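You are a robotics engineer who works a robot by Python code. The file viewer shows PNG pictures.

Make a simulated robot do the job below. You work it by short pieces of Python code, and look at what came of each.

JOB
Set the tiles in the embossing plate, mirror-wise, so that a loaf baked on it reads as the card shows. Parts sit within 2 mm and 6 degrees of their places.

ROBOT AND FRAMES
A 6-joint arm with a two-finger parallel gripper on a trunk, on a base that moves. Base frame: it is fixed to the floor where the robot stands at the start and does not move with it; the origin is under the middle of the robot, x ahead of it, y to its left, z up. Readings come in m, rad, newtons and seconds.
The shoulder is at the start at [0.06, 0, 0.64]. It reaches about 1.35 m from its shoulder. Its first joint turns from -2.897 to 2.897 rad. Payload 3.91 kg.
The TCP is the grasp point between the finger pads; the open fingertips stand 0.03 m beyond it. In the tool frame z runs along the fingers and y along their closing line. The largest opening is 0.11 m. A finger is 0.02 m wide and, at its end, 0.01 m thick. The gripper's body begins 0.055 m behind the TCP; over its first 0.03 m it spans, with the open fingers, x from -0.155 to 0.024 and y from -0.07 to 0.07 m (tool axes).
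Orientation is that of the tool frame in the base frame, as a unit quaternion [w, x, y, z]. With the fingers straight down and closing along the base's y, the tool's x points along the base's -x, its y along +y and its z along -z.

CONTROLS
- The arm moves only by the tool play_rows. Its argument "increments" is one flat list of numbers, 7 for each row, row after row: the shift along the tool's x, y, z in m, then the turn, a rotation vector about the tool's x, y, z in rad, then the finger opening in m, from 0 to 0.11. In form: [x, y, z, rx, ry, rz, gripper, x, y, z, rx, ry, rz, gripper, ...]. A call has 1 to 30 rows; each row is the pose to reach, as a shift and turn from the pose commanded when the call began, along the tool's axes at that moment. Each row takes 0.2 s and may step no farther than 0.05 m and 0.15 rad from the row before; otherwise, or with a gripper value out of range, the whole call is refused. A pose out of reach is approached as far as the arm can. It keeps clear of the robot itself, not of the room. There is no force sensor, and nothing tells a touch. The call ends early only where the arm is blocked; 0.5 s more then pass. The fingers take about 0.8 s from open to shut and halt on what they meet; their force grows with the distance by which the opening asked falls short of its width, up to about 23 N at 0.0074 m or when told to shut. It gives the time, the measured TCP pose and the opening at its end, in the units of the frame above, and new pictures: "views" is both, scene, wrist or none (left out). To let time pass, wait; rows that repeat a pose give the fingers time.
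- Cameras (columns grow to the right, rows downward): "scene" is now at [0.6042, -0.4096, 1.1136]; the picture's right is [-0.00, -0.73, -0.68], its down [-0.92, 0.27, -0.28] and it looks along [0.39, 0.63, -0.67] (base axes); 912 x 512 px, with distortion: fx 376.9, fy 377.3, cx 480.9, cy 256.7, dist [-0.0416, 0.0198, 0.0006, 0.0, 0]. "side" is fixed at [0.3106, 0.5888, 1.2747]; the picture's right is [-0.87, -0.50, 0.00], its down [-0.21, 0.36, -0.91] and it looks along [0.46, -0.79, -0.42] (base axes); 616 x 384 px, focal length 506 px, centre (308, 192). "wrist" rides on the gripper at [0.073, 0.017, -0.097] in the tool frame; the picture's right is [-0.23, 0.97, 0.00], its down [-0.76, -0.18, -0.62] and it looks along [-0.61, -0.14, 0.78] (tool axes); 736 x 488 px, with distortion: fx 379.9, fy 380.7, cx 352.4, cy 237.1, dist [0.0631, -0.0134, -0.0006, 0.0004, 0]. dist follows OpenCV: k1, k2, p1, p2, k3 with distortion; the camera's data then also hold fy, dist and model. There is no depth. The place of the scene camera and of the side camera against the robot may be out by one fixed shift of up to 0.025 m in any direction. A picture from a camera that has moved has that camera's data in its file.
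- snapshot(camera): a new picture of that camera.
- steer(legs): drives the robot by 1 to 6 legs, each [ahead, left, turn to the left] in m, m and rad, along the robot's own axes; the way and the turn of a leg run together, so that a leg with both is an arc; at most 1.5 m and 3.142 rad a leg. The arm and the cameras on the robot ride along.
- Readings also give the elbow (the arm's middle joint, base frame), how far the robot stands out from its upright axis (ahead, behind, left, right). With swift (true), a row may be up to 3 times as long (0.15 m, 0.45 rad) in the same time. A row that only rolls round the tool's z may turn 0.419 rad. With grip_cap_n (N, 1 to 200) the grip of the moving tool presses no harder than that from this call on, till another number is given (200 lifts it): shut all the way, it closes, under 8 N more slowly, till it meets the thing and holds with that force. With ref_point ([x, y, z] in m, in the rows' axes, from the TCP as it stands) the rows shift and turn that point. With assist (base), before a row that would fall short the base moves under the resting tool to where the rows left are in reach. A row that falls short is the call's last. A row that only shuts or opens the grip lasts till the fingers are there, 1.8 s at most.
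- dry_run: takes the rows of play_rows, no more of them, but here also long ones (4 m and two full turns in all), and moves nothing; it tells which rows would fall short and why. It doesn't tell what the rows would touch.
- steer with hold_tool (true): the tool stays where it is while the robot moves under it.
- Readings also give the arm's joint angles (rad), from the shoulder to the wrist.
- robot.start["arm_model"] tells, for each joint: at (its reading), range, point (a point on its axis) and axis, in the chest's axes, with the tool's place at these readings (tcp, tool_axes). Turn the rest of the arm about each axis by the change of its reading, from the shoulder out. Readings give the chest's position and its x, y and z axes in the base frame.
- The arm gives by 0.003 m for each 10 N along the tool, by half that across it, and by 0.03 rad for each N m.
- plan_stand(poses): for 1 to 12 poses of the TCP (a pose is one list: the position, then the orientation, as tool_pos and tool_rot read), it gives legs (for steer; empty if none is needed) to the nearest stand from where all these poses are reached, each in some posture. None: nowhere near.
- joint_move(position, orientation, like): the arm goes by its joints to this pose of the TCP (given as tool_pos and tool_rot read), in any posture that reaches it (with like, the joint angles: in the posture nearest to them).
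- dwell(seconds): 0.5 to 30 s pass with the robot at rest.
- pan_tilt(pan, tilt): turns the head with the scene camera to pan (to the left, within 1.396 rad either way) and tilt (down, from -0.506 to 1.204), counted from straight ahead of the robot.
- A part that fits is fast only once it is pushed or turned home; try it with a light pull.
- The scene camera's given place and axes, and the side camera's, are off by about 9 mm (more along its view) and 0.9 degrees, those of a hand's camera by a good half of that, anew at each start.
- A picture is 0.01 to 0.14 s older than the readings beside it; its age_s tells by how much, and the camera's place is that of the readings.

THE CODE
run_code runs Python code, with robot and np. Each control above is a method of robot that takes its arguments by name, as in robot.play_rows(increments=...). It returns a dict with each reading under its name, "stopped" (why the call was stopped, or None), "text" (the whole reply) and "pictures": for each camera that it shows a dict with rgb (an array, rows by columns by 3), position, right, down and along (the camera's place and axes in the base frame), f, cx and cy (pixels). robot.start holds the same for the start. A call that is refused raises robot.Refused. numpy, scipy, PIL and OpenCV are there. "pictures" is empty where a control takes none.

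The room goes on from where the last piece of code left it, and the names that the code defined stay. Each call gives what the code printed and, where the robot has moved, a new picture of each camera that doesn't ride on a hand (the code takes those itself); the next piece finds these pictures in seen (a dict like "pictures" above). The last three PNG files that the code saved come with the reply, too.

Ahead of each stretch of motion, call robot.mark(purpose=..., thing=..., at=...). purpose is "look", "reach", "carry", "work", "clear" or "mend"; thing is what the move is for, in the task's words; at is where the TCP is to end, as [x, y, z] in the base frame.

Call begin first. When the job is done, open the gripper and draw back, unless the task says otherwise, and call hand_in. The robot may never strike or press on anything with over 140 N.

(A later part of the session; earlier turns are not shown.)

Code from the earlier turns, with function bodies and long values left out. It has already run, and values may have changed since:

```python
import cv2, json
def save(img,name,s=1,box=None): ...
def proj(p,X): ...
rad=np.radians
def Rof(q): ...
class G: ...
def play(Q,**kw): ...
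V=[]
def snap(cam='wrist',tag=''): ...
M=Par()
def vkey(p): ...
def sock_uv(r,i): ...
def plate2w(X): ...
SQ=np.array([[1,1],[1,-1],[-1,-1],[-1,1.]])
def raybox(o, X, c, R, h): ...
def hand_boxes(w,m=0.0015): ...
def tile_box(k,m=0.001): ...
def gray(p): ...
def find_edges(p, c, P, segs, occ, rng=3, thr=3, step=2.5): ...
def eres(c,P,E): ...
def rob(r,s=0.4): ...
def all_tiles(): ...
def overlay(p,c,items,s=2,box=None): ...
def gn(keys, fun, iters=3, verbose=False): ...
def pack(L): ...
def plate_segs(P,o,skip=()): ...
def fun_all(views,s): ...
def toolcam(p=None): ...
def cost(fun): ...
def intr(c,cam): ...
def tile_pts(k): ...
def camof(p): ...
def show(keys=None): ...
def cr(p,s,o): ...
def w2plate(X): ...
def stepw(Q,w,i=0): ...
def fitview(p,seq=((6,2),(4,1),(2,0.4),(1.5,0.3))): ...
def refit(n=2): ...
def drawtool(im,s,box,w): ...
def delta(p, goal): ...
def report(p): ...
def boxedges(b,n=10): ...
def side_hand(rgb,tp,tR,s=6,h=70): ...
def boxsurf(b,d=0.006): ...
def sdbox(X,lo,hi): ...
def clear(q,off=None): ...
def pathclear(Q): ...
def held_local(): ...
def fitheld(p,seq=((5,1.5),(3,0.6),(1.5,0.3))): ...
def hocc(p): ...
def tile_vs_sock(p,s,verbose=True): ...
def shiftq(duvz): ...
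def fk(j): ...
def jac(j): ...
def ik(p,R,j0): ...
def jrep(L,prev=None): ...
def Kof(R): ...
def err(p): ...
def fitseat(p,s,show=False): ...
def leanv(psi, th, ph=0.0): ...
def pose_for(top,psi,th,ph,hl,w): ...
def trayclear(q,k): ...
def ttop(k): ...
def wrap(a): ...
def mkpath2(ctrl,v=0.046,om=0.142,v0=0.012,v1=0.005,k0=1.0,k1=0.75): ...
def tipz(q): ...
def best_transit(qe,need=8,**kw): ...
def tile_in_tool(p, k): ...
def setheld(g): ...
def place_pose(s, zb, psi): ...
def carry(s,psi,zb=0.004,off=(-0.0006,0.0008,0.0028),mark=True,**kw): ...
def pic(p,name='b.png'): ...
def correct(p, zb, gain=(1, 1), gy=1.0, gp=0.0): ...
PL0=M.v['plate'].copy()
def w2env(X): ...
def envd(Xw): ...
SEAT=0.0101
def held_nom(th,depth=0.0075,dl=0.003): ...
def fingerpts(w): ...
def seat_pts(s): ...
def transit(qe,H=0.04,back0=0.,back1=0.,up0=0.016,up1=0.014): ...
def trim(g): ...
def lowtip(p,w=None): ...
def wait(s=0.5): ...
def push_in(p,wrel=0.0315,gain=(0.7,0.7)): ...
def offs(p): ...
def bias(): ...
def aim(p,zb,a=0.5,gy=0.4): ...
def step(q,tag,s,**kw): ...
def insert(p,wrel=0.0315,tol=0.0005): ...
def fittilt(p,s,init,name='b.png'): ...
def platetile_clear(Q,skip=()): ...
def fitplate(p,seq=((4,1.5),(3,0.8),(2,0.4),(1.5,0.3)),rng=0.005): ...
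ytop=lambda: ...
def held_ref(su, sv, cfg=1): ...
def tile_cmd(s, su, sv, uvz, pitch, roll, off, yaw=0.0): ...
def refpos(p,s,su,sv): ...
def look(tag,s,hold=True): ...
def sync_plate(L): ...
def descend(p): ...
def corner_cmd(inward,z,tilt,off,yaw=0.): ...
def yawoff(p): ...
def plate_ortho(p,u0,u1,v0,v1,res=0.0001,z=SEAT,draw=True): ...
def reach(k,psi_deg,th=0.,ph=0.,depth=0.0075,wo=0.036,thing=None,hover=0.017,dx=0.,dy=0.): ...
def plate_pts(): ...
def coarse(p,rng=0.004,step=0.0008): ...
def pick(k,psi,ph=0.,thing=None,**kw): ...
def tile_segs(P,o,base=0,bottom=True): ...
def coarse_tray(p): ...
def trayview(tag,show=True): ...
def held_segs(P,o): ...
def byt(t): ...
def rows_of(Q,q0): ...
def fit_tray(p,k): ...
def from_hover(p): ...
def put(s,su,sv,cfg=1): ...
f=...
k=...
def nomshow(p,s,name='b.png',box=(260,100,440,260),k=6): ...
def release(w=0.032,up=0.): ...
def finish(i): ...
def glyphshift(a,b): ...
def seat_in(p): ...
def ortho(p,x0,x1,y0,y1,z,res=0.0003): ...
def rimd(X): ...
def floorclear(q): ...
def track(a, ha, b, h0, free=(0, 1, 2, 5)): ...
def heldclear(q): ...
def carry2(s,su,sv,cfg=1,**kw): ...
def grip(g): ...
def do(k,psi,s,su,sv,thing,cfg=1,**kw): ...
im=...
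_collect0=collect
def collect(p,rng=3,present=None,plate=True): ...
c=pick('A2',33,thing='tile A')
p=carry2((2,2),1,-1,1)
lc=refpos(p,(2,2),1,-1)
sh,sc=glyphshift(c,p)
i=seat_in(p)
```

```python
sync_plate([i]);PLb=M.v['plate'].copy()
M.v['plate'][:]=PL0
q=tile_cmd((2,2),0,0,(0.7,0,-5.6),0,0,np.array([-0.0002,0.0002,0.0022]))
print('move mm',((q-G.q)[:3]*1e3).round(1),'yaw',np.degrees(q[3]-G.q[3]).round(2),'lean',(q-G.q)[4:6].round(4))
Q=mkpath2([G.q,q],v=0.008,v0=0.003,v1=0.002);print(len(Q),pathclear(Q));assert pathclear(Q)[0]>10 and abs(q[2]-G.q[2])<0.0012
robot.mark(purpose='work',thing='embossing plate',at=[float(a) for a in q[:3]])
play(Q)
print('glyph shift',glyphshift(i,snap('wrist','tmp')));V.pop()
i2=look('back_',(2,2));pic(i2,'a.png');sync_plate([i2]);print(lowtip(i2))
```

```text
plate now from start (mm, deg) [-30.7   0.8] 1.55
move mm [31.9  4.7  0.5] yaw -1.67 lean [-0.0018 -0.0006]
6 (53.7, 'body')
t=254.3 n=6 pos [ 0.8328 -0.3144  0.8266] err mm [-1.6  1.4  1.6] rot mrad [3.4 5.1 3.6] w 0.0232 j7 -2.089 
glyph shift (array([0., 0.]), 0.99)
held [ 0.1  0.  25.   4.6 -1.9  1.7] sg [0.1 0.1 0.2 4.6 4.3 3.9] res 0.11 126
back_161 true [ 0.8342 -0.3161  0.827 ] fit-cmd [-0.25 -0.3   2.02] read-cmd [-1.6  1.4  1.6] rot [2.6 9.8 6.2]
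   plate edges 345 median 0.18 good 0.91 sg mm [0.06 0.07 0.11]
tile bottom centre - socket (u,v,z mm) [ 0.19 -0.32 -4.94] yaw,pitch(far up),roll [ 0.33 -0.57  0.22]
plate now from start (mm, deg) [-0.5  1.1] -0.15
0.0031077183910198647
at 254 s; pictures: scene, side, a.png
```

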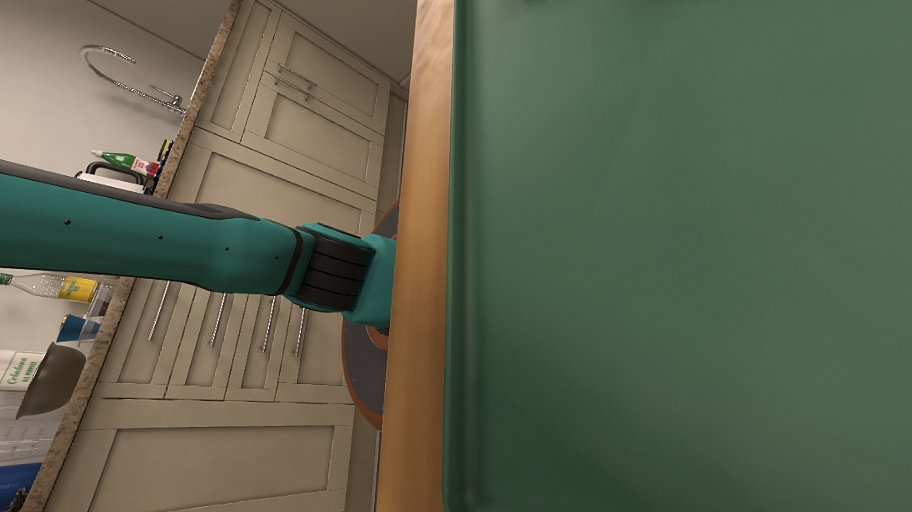

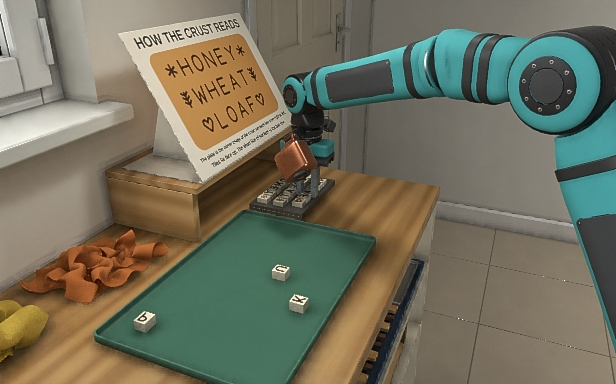

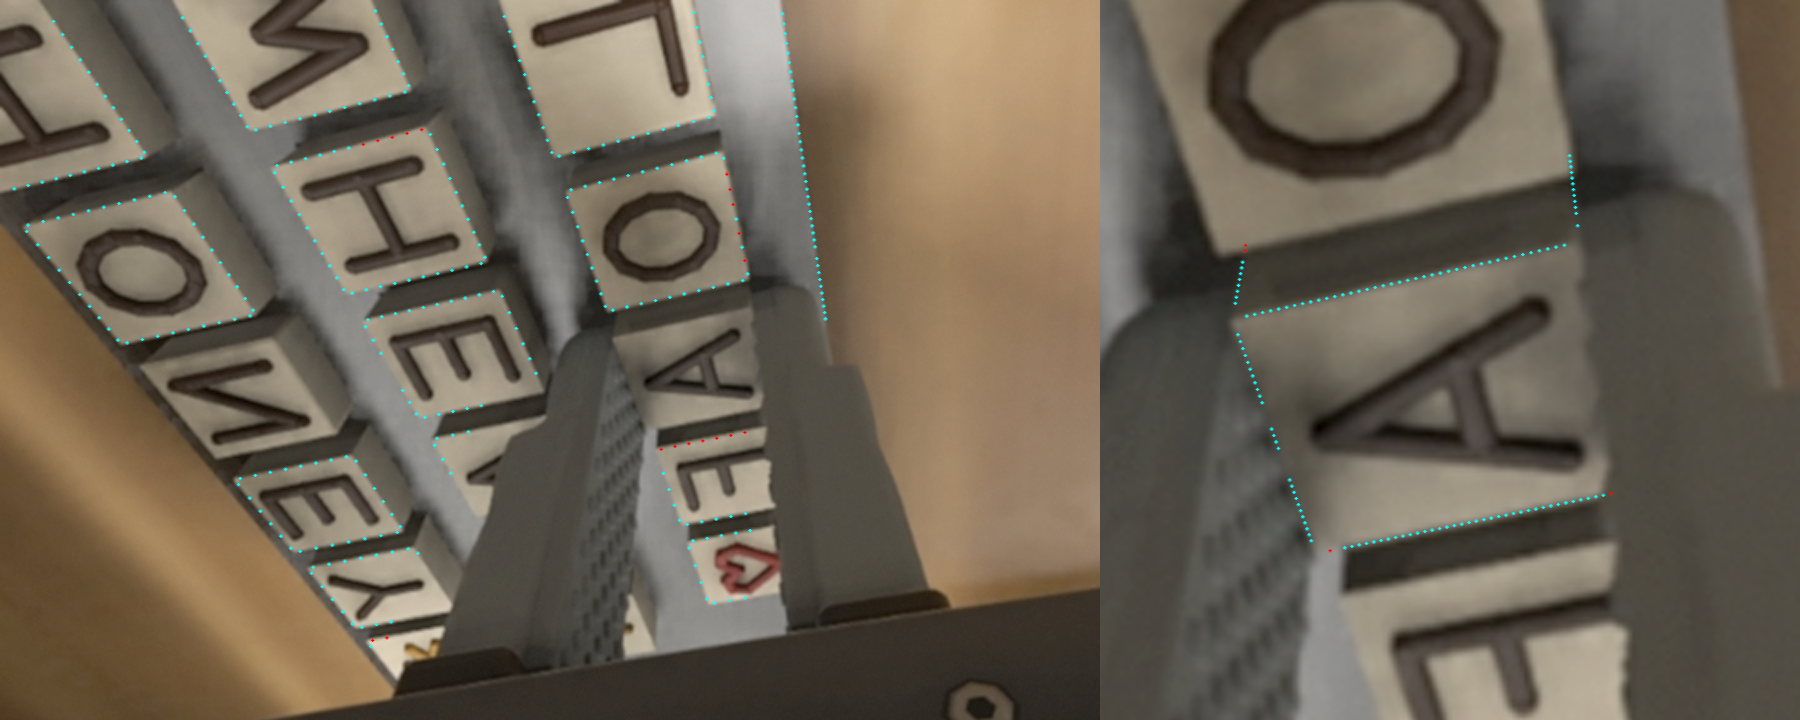

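```python
r_=finish(i2)
c=toolcam();TP=np.array([plate2w(sock_uv(*s)+[a*0.012,b*0.010,SEAT]) for s in G.placed for a,b in SQ])
def vis(q):
    L=(TP-q[:3])@Rof(q);uv=proj(c,L);ok=(uv[:,0]>8)&(uv[:,0]<728)&(uv[:,1]>8)
    for t in np.linspace(0.1,0.98,60):
        X=c['position']+(L-c['position'])*t
        for cc,h in hand_boxes(q[6]): ok&=~np.all(abs(X-cc)<h+0.002,axis=1)
    return ok.mean()
res=[]
for u in (-0.04,-0.07,-0.10,-0.13):
  for v in (0.0125,0.04,0.07,0.10):
    for z in (0.12,0.16,0.20):
        q=G.q.copy();q[:3]=plate2w([u,v,z]);res.append((round(vis(q),2),-round(np.linalg.norm(q[:3]-G.q[:3]),3),u,v,z,clear(q)))
for a in sorted(res,reverse=True)[:14]: print(a)
```

```text
t=255.1 n=1 pos [ 0.8331 -0.3141  0.8276] err mm [-1.3  1.7  2.6] rot mrad [ 3.8 -0.5  3.6] w 0.0313 j7 -2.093 
rA2_162 true [ 0.8338 -0.3146  0.8267] fit-cmd [-0.56  1.13  1.74] read-cmd [-1.3  1.7  2.6] rot [4.8 2.1 3.4]
   plate edges 362 median 0.19 good 0.82 sg mm [0.06 0.07 0.1 ]
seat (2, 2) uvz mm [ 0.07 -0.54  1.07] deg [ 0.1 -0.2  0.1] sg [0.1 0.3 0.6] 124
plate now from start (mm, deg) [-0.9  1.5] -0.22
(np.float64(0.76), np.float64(-0.19), -0.13, 0.0125, 0.2, (199.9, 'body'))
(np.float64(0.75), np.float64(-0.156), -0.13, 0.0125, 0.16, (179.9, 'body'))
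(np.float64(0.74), np.float64(-0.177), -0.1, 0.0125, 0.2, (173.9, 'body'))
(np.float64(0.72), np.float64(-0.14), -0.1, 0.0125, 0.16, (153.9, 'body'))
(np.float64(0.68), np.float64(-0.126), -0.13, 0.0125, 0.12, (160.5, 'body'))
(np.float64(0.68), np.float64(-0.13), -0.07, 0.0125, 0.16, (127.9, 'body'))
(np.float64(0.68), np.float64(-0.169), -0.07, 0.0125, 0.2, (147.9, 'body'))
(np.float64(0.66), np.float64(-0.106), -0.1, 0.0125, 0.12, (133.9, 'body'))
(np.float64(0.62), np.float64(-0.143), -0.1, 0.04, 0.16, (153.8, 'body'))
(np.float64(0.62), np.float64(-0.159), -0.13, 0.04, 0.16, (179.8, 'body'))
(np.float64(0.62), np.float64(-0.192), -0.13, 0.04, 0.2, (199.8, 'body'))
(np.float64(0.6), np.float64(-0.092), -0.07, 0.0125, 0.12, (107.9, 'body'))
(np.float64(0.6), np.float64(-0.18), -0.1, 0.04, 0.2, (173.8, 'body'))
(np.float64(0.59), np.float64(-0.11), -0.1, 0.04, 0.12, (133.8, 'body'))
at 255 s; pictures: scene, side, b.png
```

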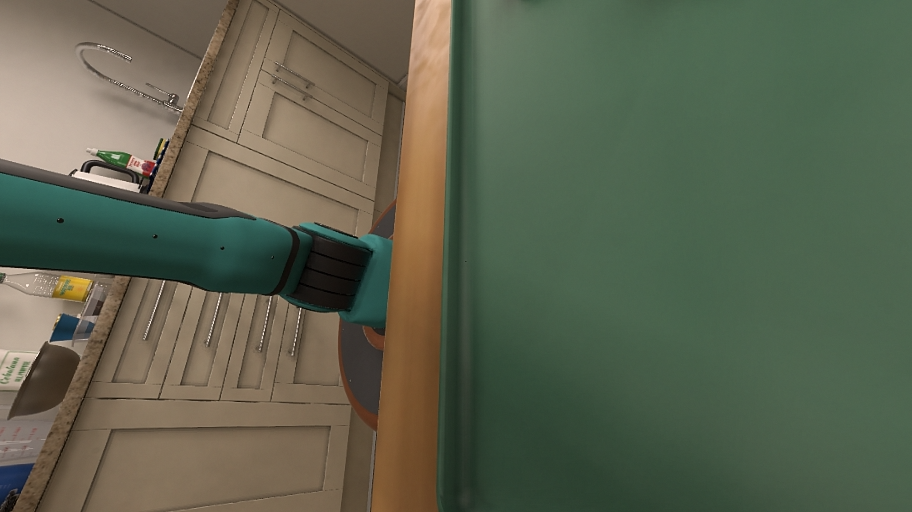

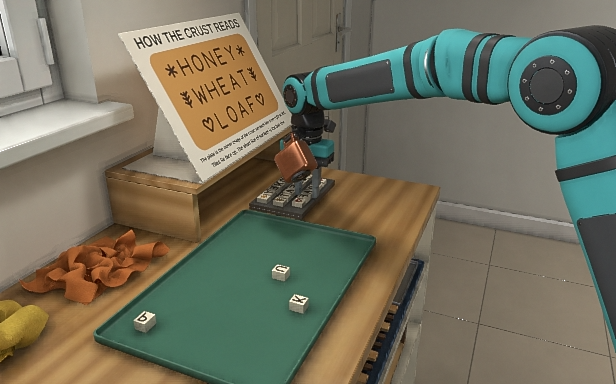

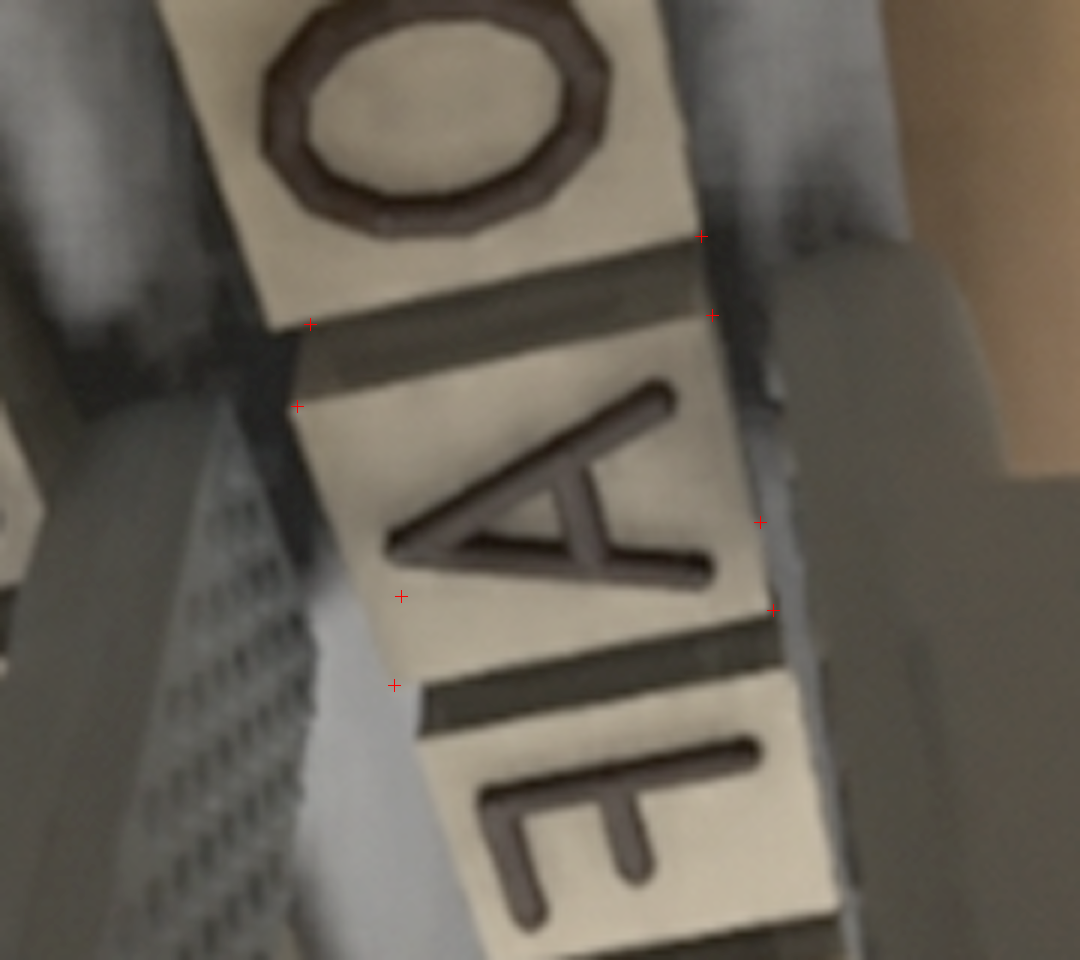

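```python
res=[]
for u in (-0.10,-0.13):
  for v in (-0.07,-0.05,-0.03,-0.01):
    for z in (0.13,0.16,0.19):
      for dpsi in (0,-15,-30):
        q=G.q.copy();q[:3]=plate2w([u,v,z]);q[3]+=rad(dpsi);q[4:6]=0;res.append((round(float(vis(q)),2),-round(float(np.linalg.norm(q[:3]-G.q[:3])+abs(dpsi)*0.001),3),u,v,z,dpsi))
res.sort(reverse=True);print(res[:6]);_,_,u,v,z,dpsi=res[0]
q=G.q.copy();q[:3]=plate2w([u,v,z]);q[3]+=rad(dpsi);q[4:6]=0
ez=np.eye(7)[2];Q=mkpath2([G.q,G.q+0.018*ez,G.q+0.05*ez,q],v1=0.012)
print(len(Q),pathclear(Q),platetile_clear(Q));assert res[0][0]>0.9 and pathclear(Q)[0]>20 and platetile_clear(Q)>1.5
robot.mark(purpose='clear',thing='embossing plate',at=[float(a) for a in q[:3]])
play(Q)
f=snap('wrist','final');f['tiles']=[];f['placed']=tuple(G.placed)
k=vkey(f);M.v[k][:3]=-coarse(f,0.004);M.pr[k][1][:]=[.002,.002,.0008,.003,.003,.006];fitview(f,((3,1.2),(2,0.6),(1.5,0.3)));report(f)
save(cv2.resize(f['rgb'],None,fx=1.8,fy=1.8,interpolation=cv2.INTER_CUBIC),'a.png')
im=plate_ortho(f,-0.07,0.07,-0.105,0.105,0.00015);save(im,'b.png');save(np.ascontiguousarray(plate_ortho(f,-0.07,0.07,-0.105,0.105,0.0002,draw=False)[:,::-1]),'c.png')
```

```text
[(0.86, -0.182, -0.13, -0.01, 0.19, 0), (0.85, -0.161, -0.13, -0.03, 0.16, 0), (0.85, -0.186, -0.13, -0.03, 0.19, 0), (0.84, -0.157, -0.13, -0.01, 0.16, 0), (0.81, -0.135, -0.13, -0.01, 0.13, 0), (0.81, -0.139, -0.13, -0.03, 0.13, 0)]
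6 (53.8, 'body') 10.0
Traceback (most recent call last):
  File "code111", line 10, in <module>
    print(len(Q),pathclear(Q),platetile_clear(Q));assert res[0][0]>0.9 and pathclear(Q)[0]>20 and platetile_clear(Q)>1.5
                                                         ^^^^^^^^^^^^^^^^^^^^^^^^^^^^^^^^^^^^^^^^^^^^^^^^^^^^^^^^^^^^^^^
AssertionError
at 255 s; pictures: none, as the robot has not moved
```

```python
res=[]
for u in (-0.10,-0.13,-0.16):
  for v in (-0.03,0.0,0.03,0.06):
    for z in (0.14,0.18):
      for ph in (-20,-10,0,10,20):
        q=G.q.copy();q[:3]=plate2w([u,v,z]);q[4:6]=leanv(q[3],0,rad(ph));res.append((round(float(vis(q)),2),-round(float(np.linalg.norm(q[:3]-G.q[:3])+abs(ph)*0.002),3),u,v,z,ph))
res.sort(reverse=True);print(res[:8])
```

```text
[(0.94, -0.231, -0.16, 0.03, 0.18, 20), (0.93, -0.195, -0.16, -0.03, 0.18, 0), (0.93, -0.211, -0.16, 0.0, 0.18, 10), (0.91, -0.237, -0.16, 0.06, 0.18, 20), (0.9, -0.203, -0.16, 0.03, 0.14, 20), (0.89, -0.191, -0.16, 0.0, 0.18, 0), (0.89, -0.197, -0.13, -0.03, 0.18, -10), (0.88, -0.182, -0.13, 0.03, 0.14, 20)]
at 255 s; pictures: none, as the robot has not moved
```

```python
q=G.q.copy();q[:3]=plate2w([-0.175,-0.03,0.185]);q[4:6]=0;print(vis(q))
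ez=np.eye(7)[2];Q=mkpath2([G.q,G.q+0.018*ez,G.q+0.05*ez,q],v1=0.012)
print(len(Q),pathclear(Q),platetile_clear(Q));assert pathclear(Q)[0]>20 and platetile_clear(Q)>1.5
robot.mark(purpose='clear',thing='embossing plate',at=[float(a) for a in q[:3]])
play(Q)
f=snap('wrist','final');f['tiles']=[];f['placed']=tuple(G.placed)
save(cv2.resize(f['rgb'],None,fx=1.8,fy=1.8,interpolation=cv2.INTER_CUBIC),'a.png')
k=vkey(f);M.v[k][:3]=-coarse(f,0.004);M.pr[k][1][:]=[.002,.002,.0008,.003,.003,.006];fitview(f,((3,1.2),(2,0.6),(1.5,0.3)));report(f)
im=plate_ortho(f,-0.07,0.07,-0.105,0.105,0.00015);save(im,'b.png');save(np.ascontiguousarray(plate_ortho(f,-0.07,0.07,-0.105,0.105,0.0002,draw=False)[:,::-1]),'c.png')
```

```text
0.9375
7 (53.8, 'body') 9.0
t=256.9 n=7 pos [ 0.702  -0.3732  0.9745] err mm [-1.7  0.2 -1.6] rot mrad [2.6 3.  3.6] w 0.0313 j7 -2.232 
final true [ 0.7019 -0.3721  0.9759] fit-cmd [-1.76  1.25 -0.24] read-cmd [-1.7  0.2 -1.6] rot [2.9 2.  3.2]
at 257 s; pictures: scene, side, a.png, b.png, c.png
```

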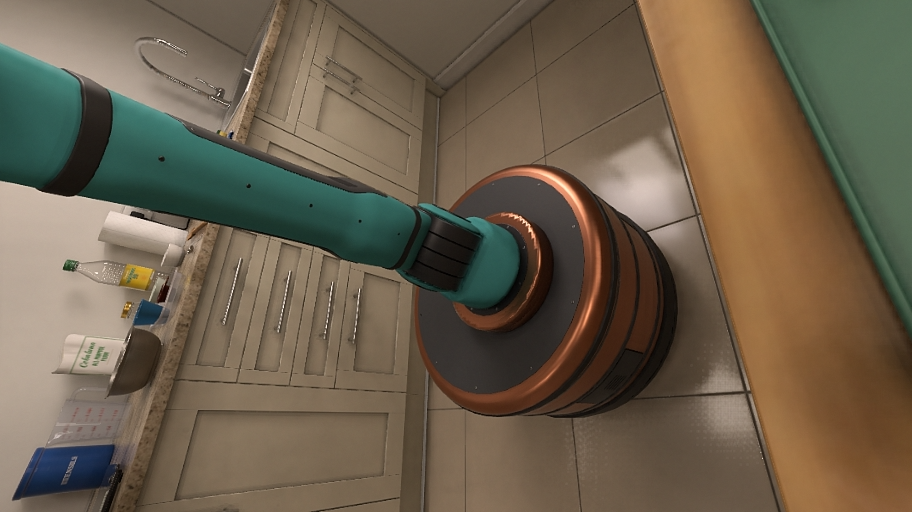

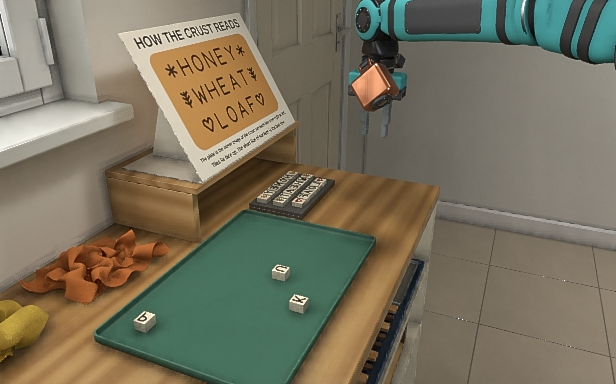

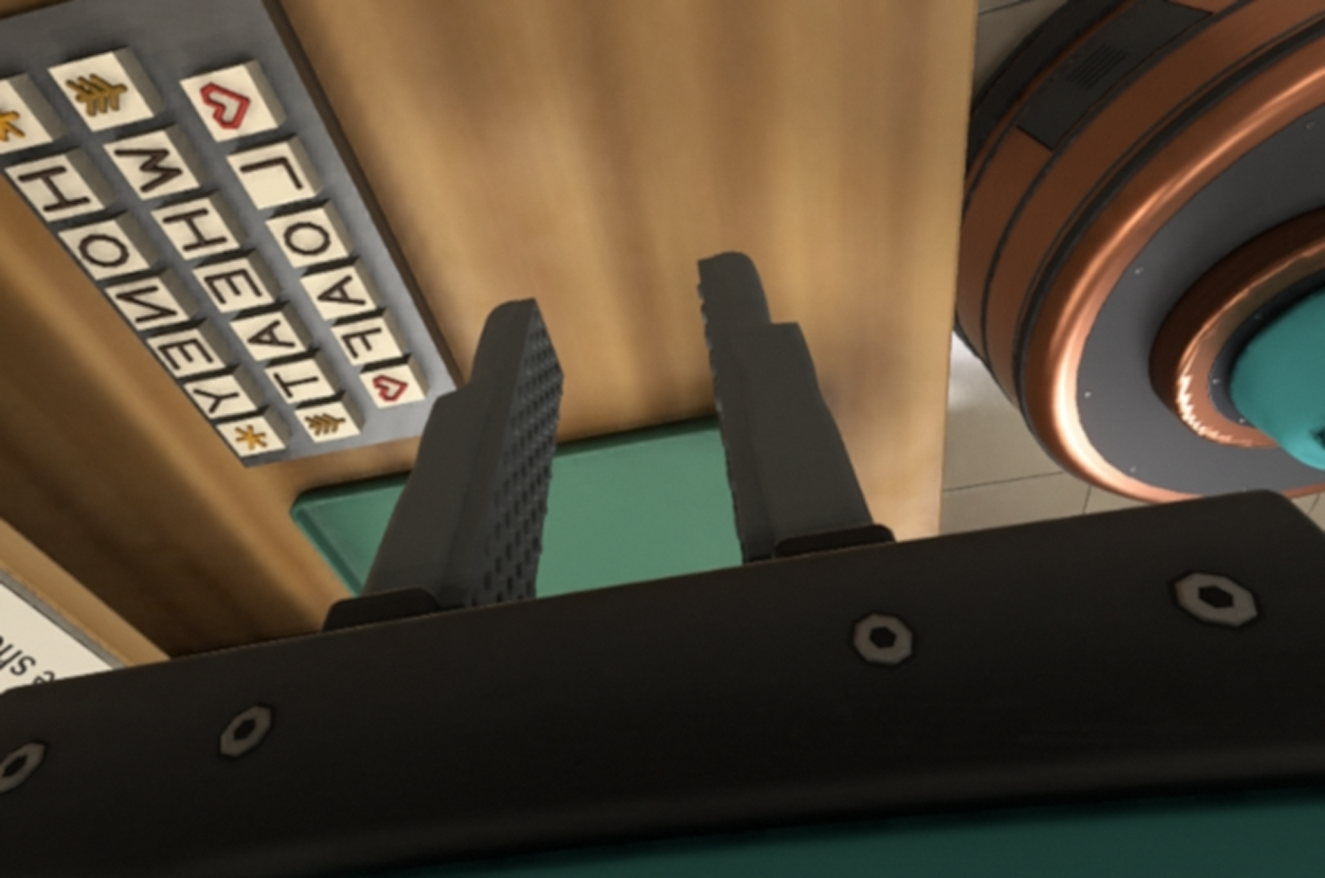

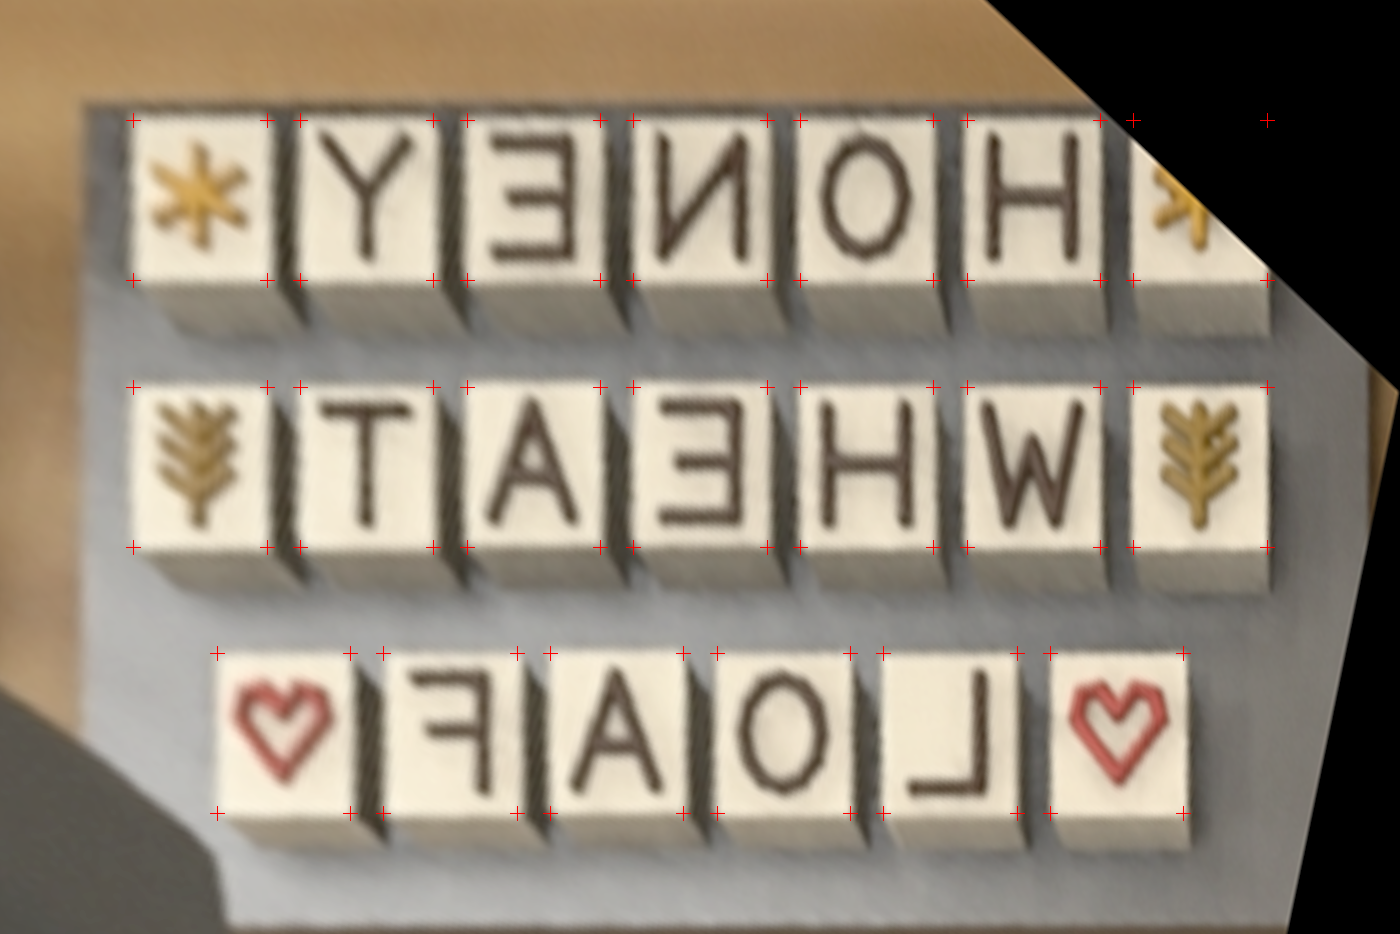

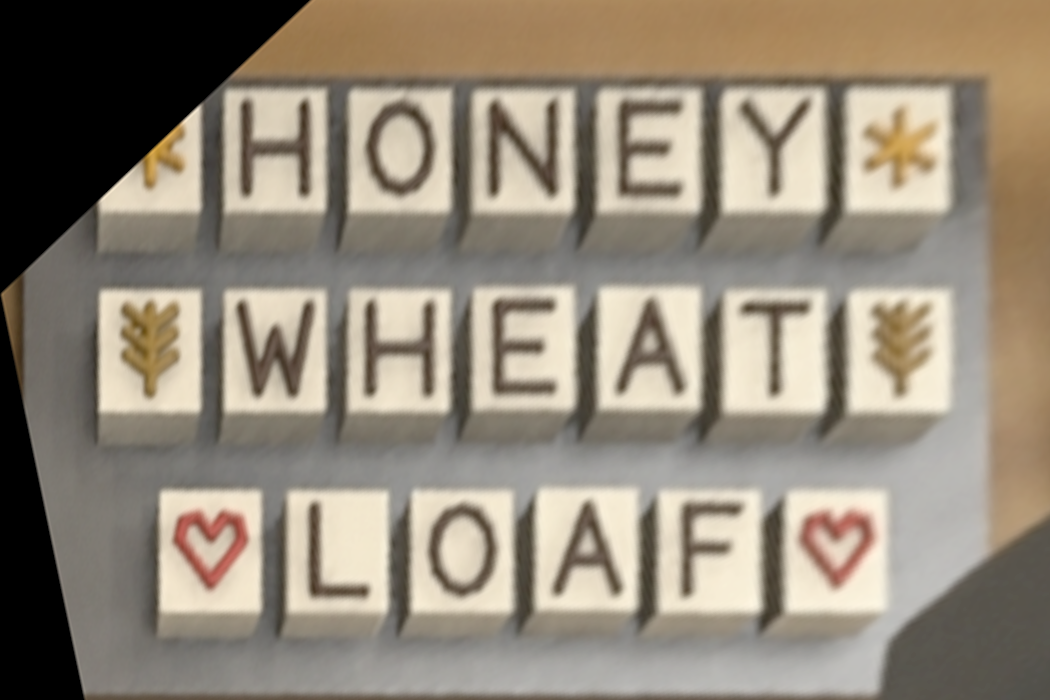

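```python
a=robot.start['pictures']['side']['rgb'];b=robot.snapshot(camera='side')['pictures']['side']['rgb']
save(cv2.resize(np.hstack([a,b]),None,fx=1.5,fy=1.5,interpolation=cv2.INTER_CUBIC),'a.png')
d=np.abs(cv2.GaussianBlur(a,(0,0),0.8).astype(int)-cv2.GaussianBlur(b,(0,0),0.8)).max(2);save(np.clip(d*4,0,255).astype(np.uint8),'b.png',2)
save(b,'c.png',5,(110,5,345,230))
```

```text
at 257 s; pictures: a.png, b.png, c.png
```

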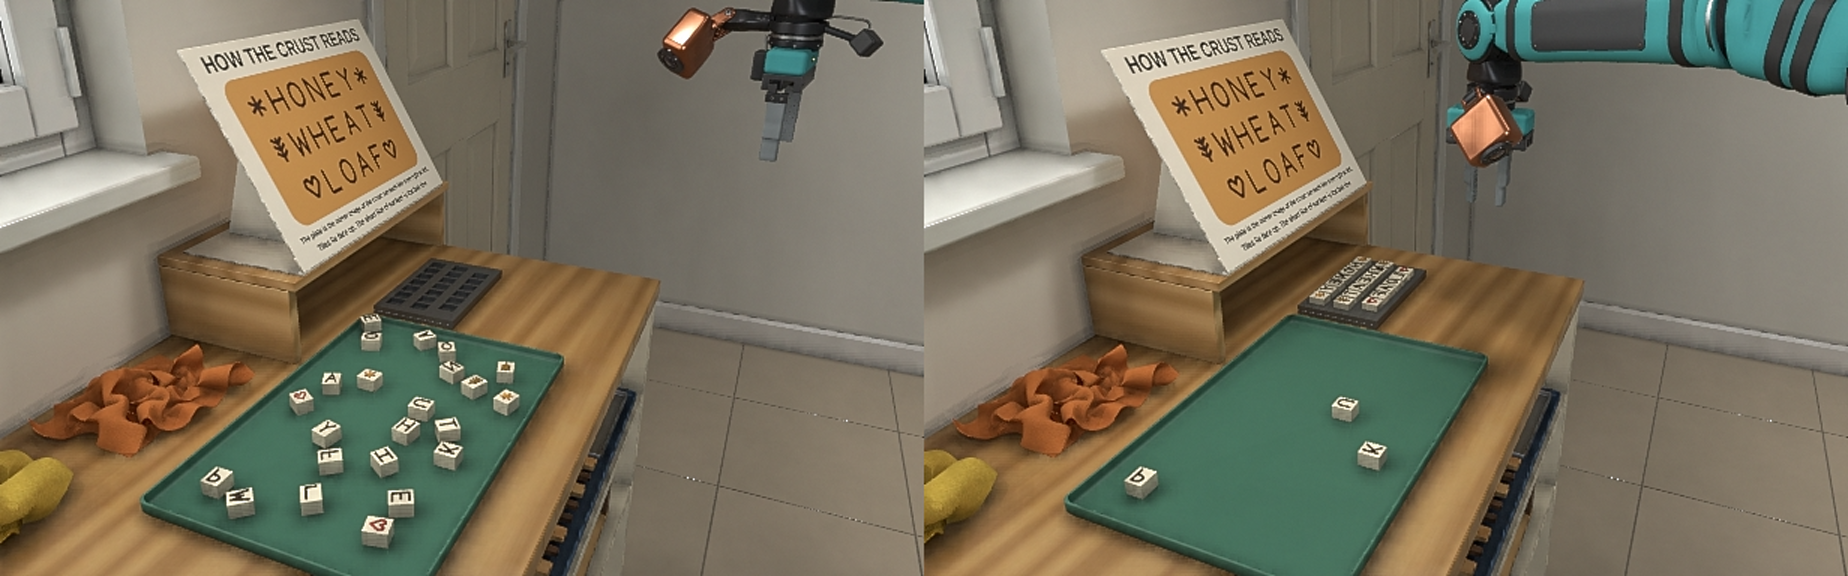

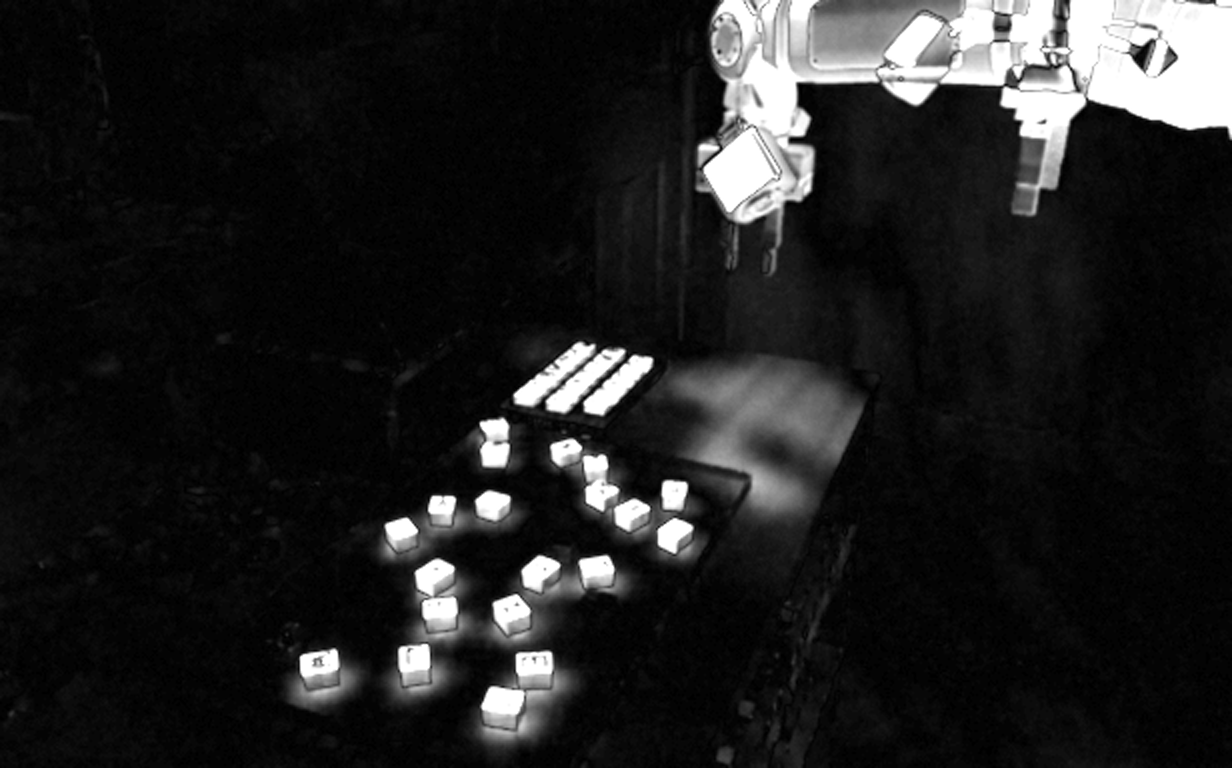

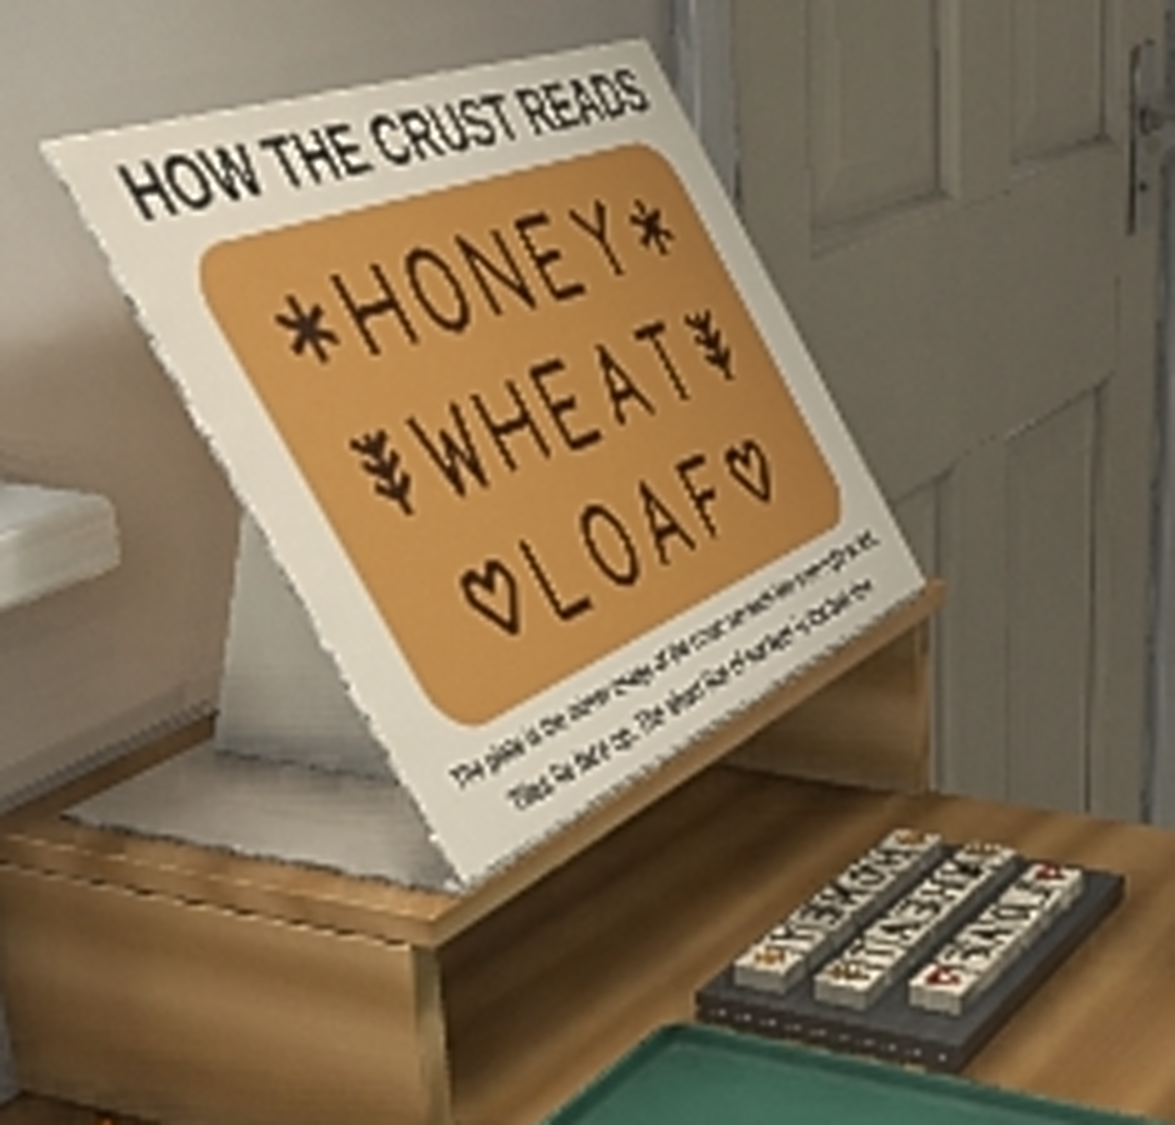

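Request:
hand_in()

```text
Handed in.
```

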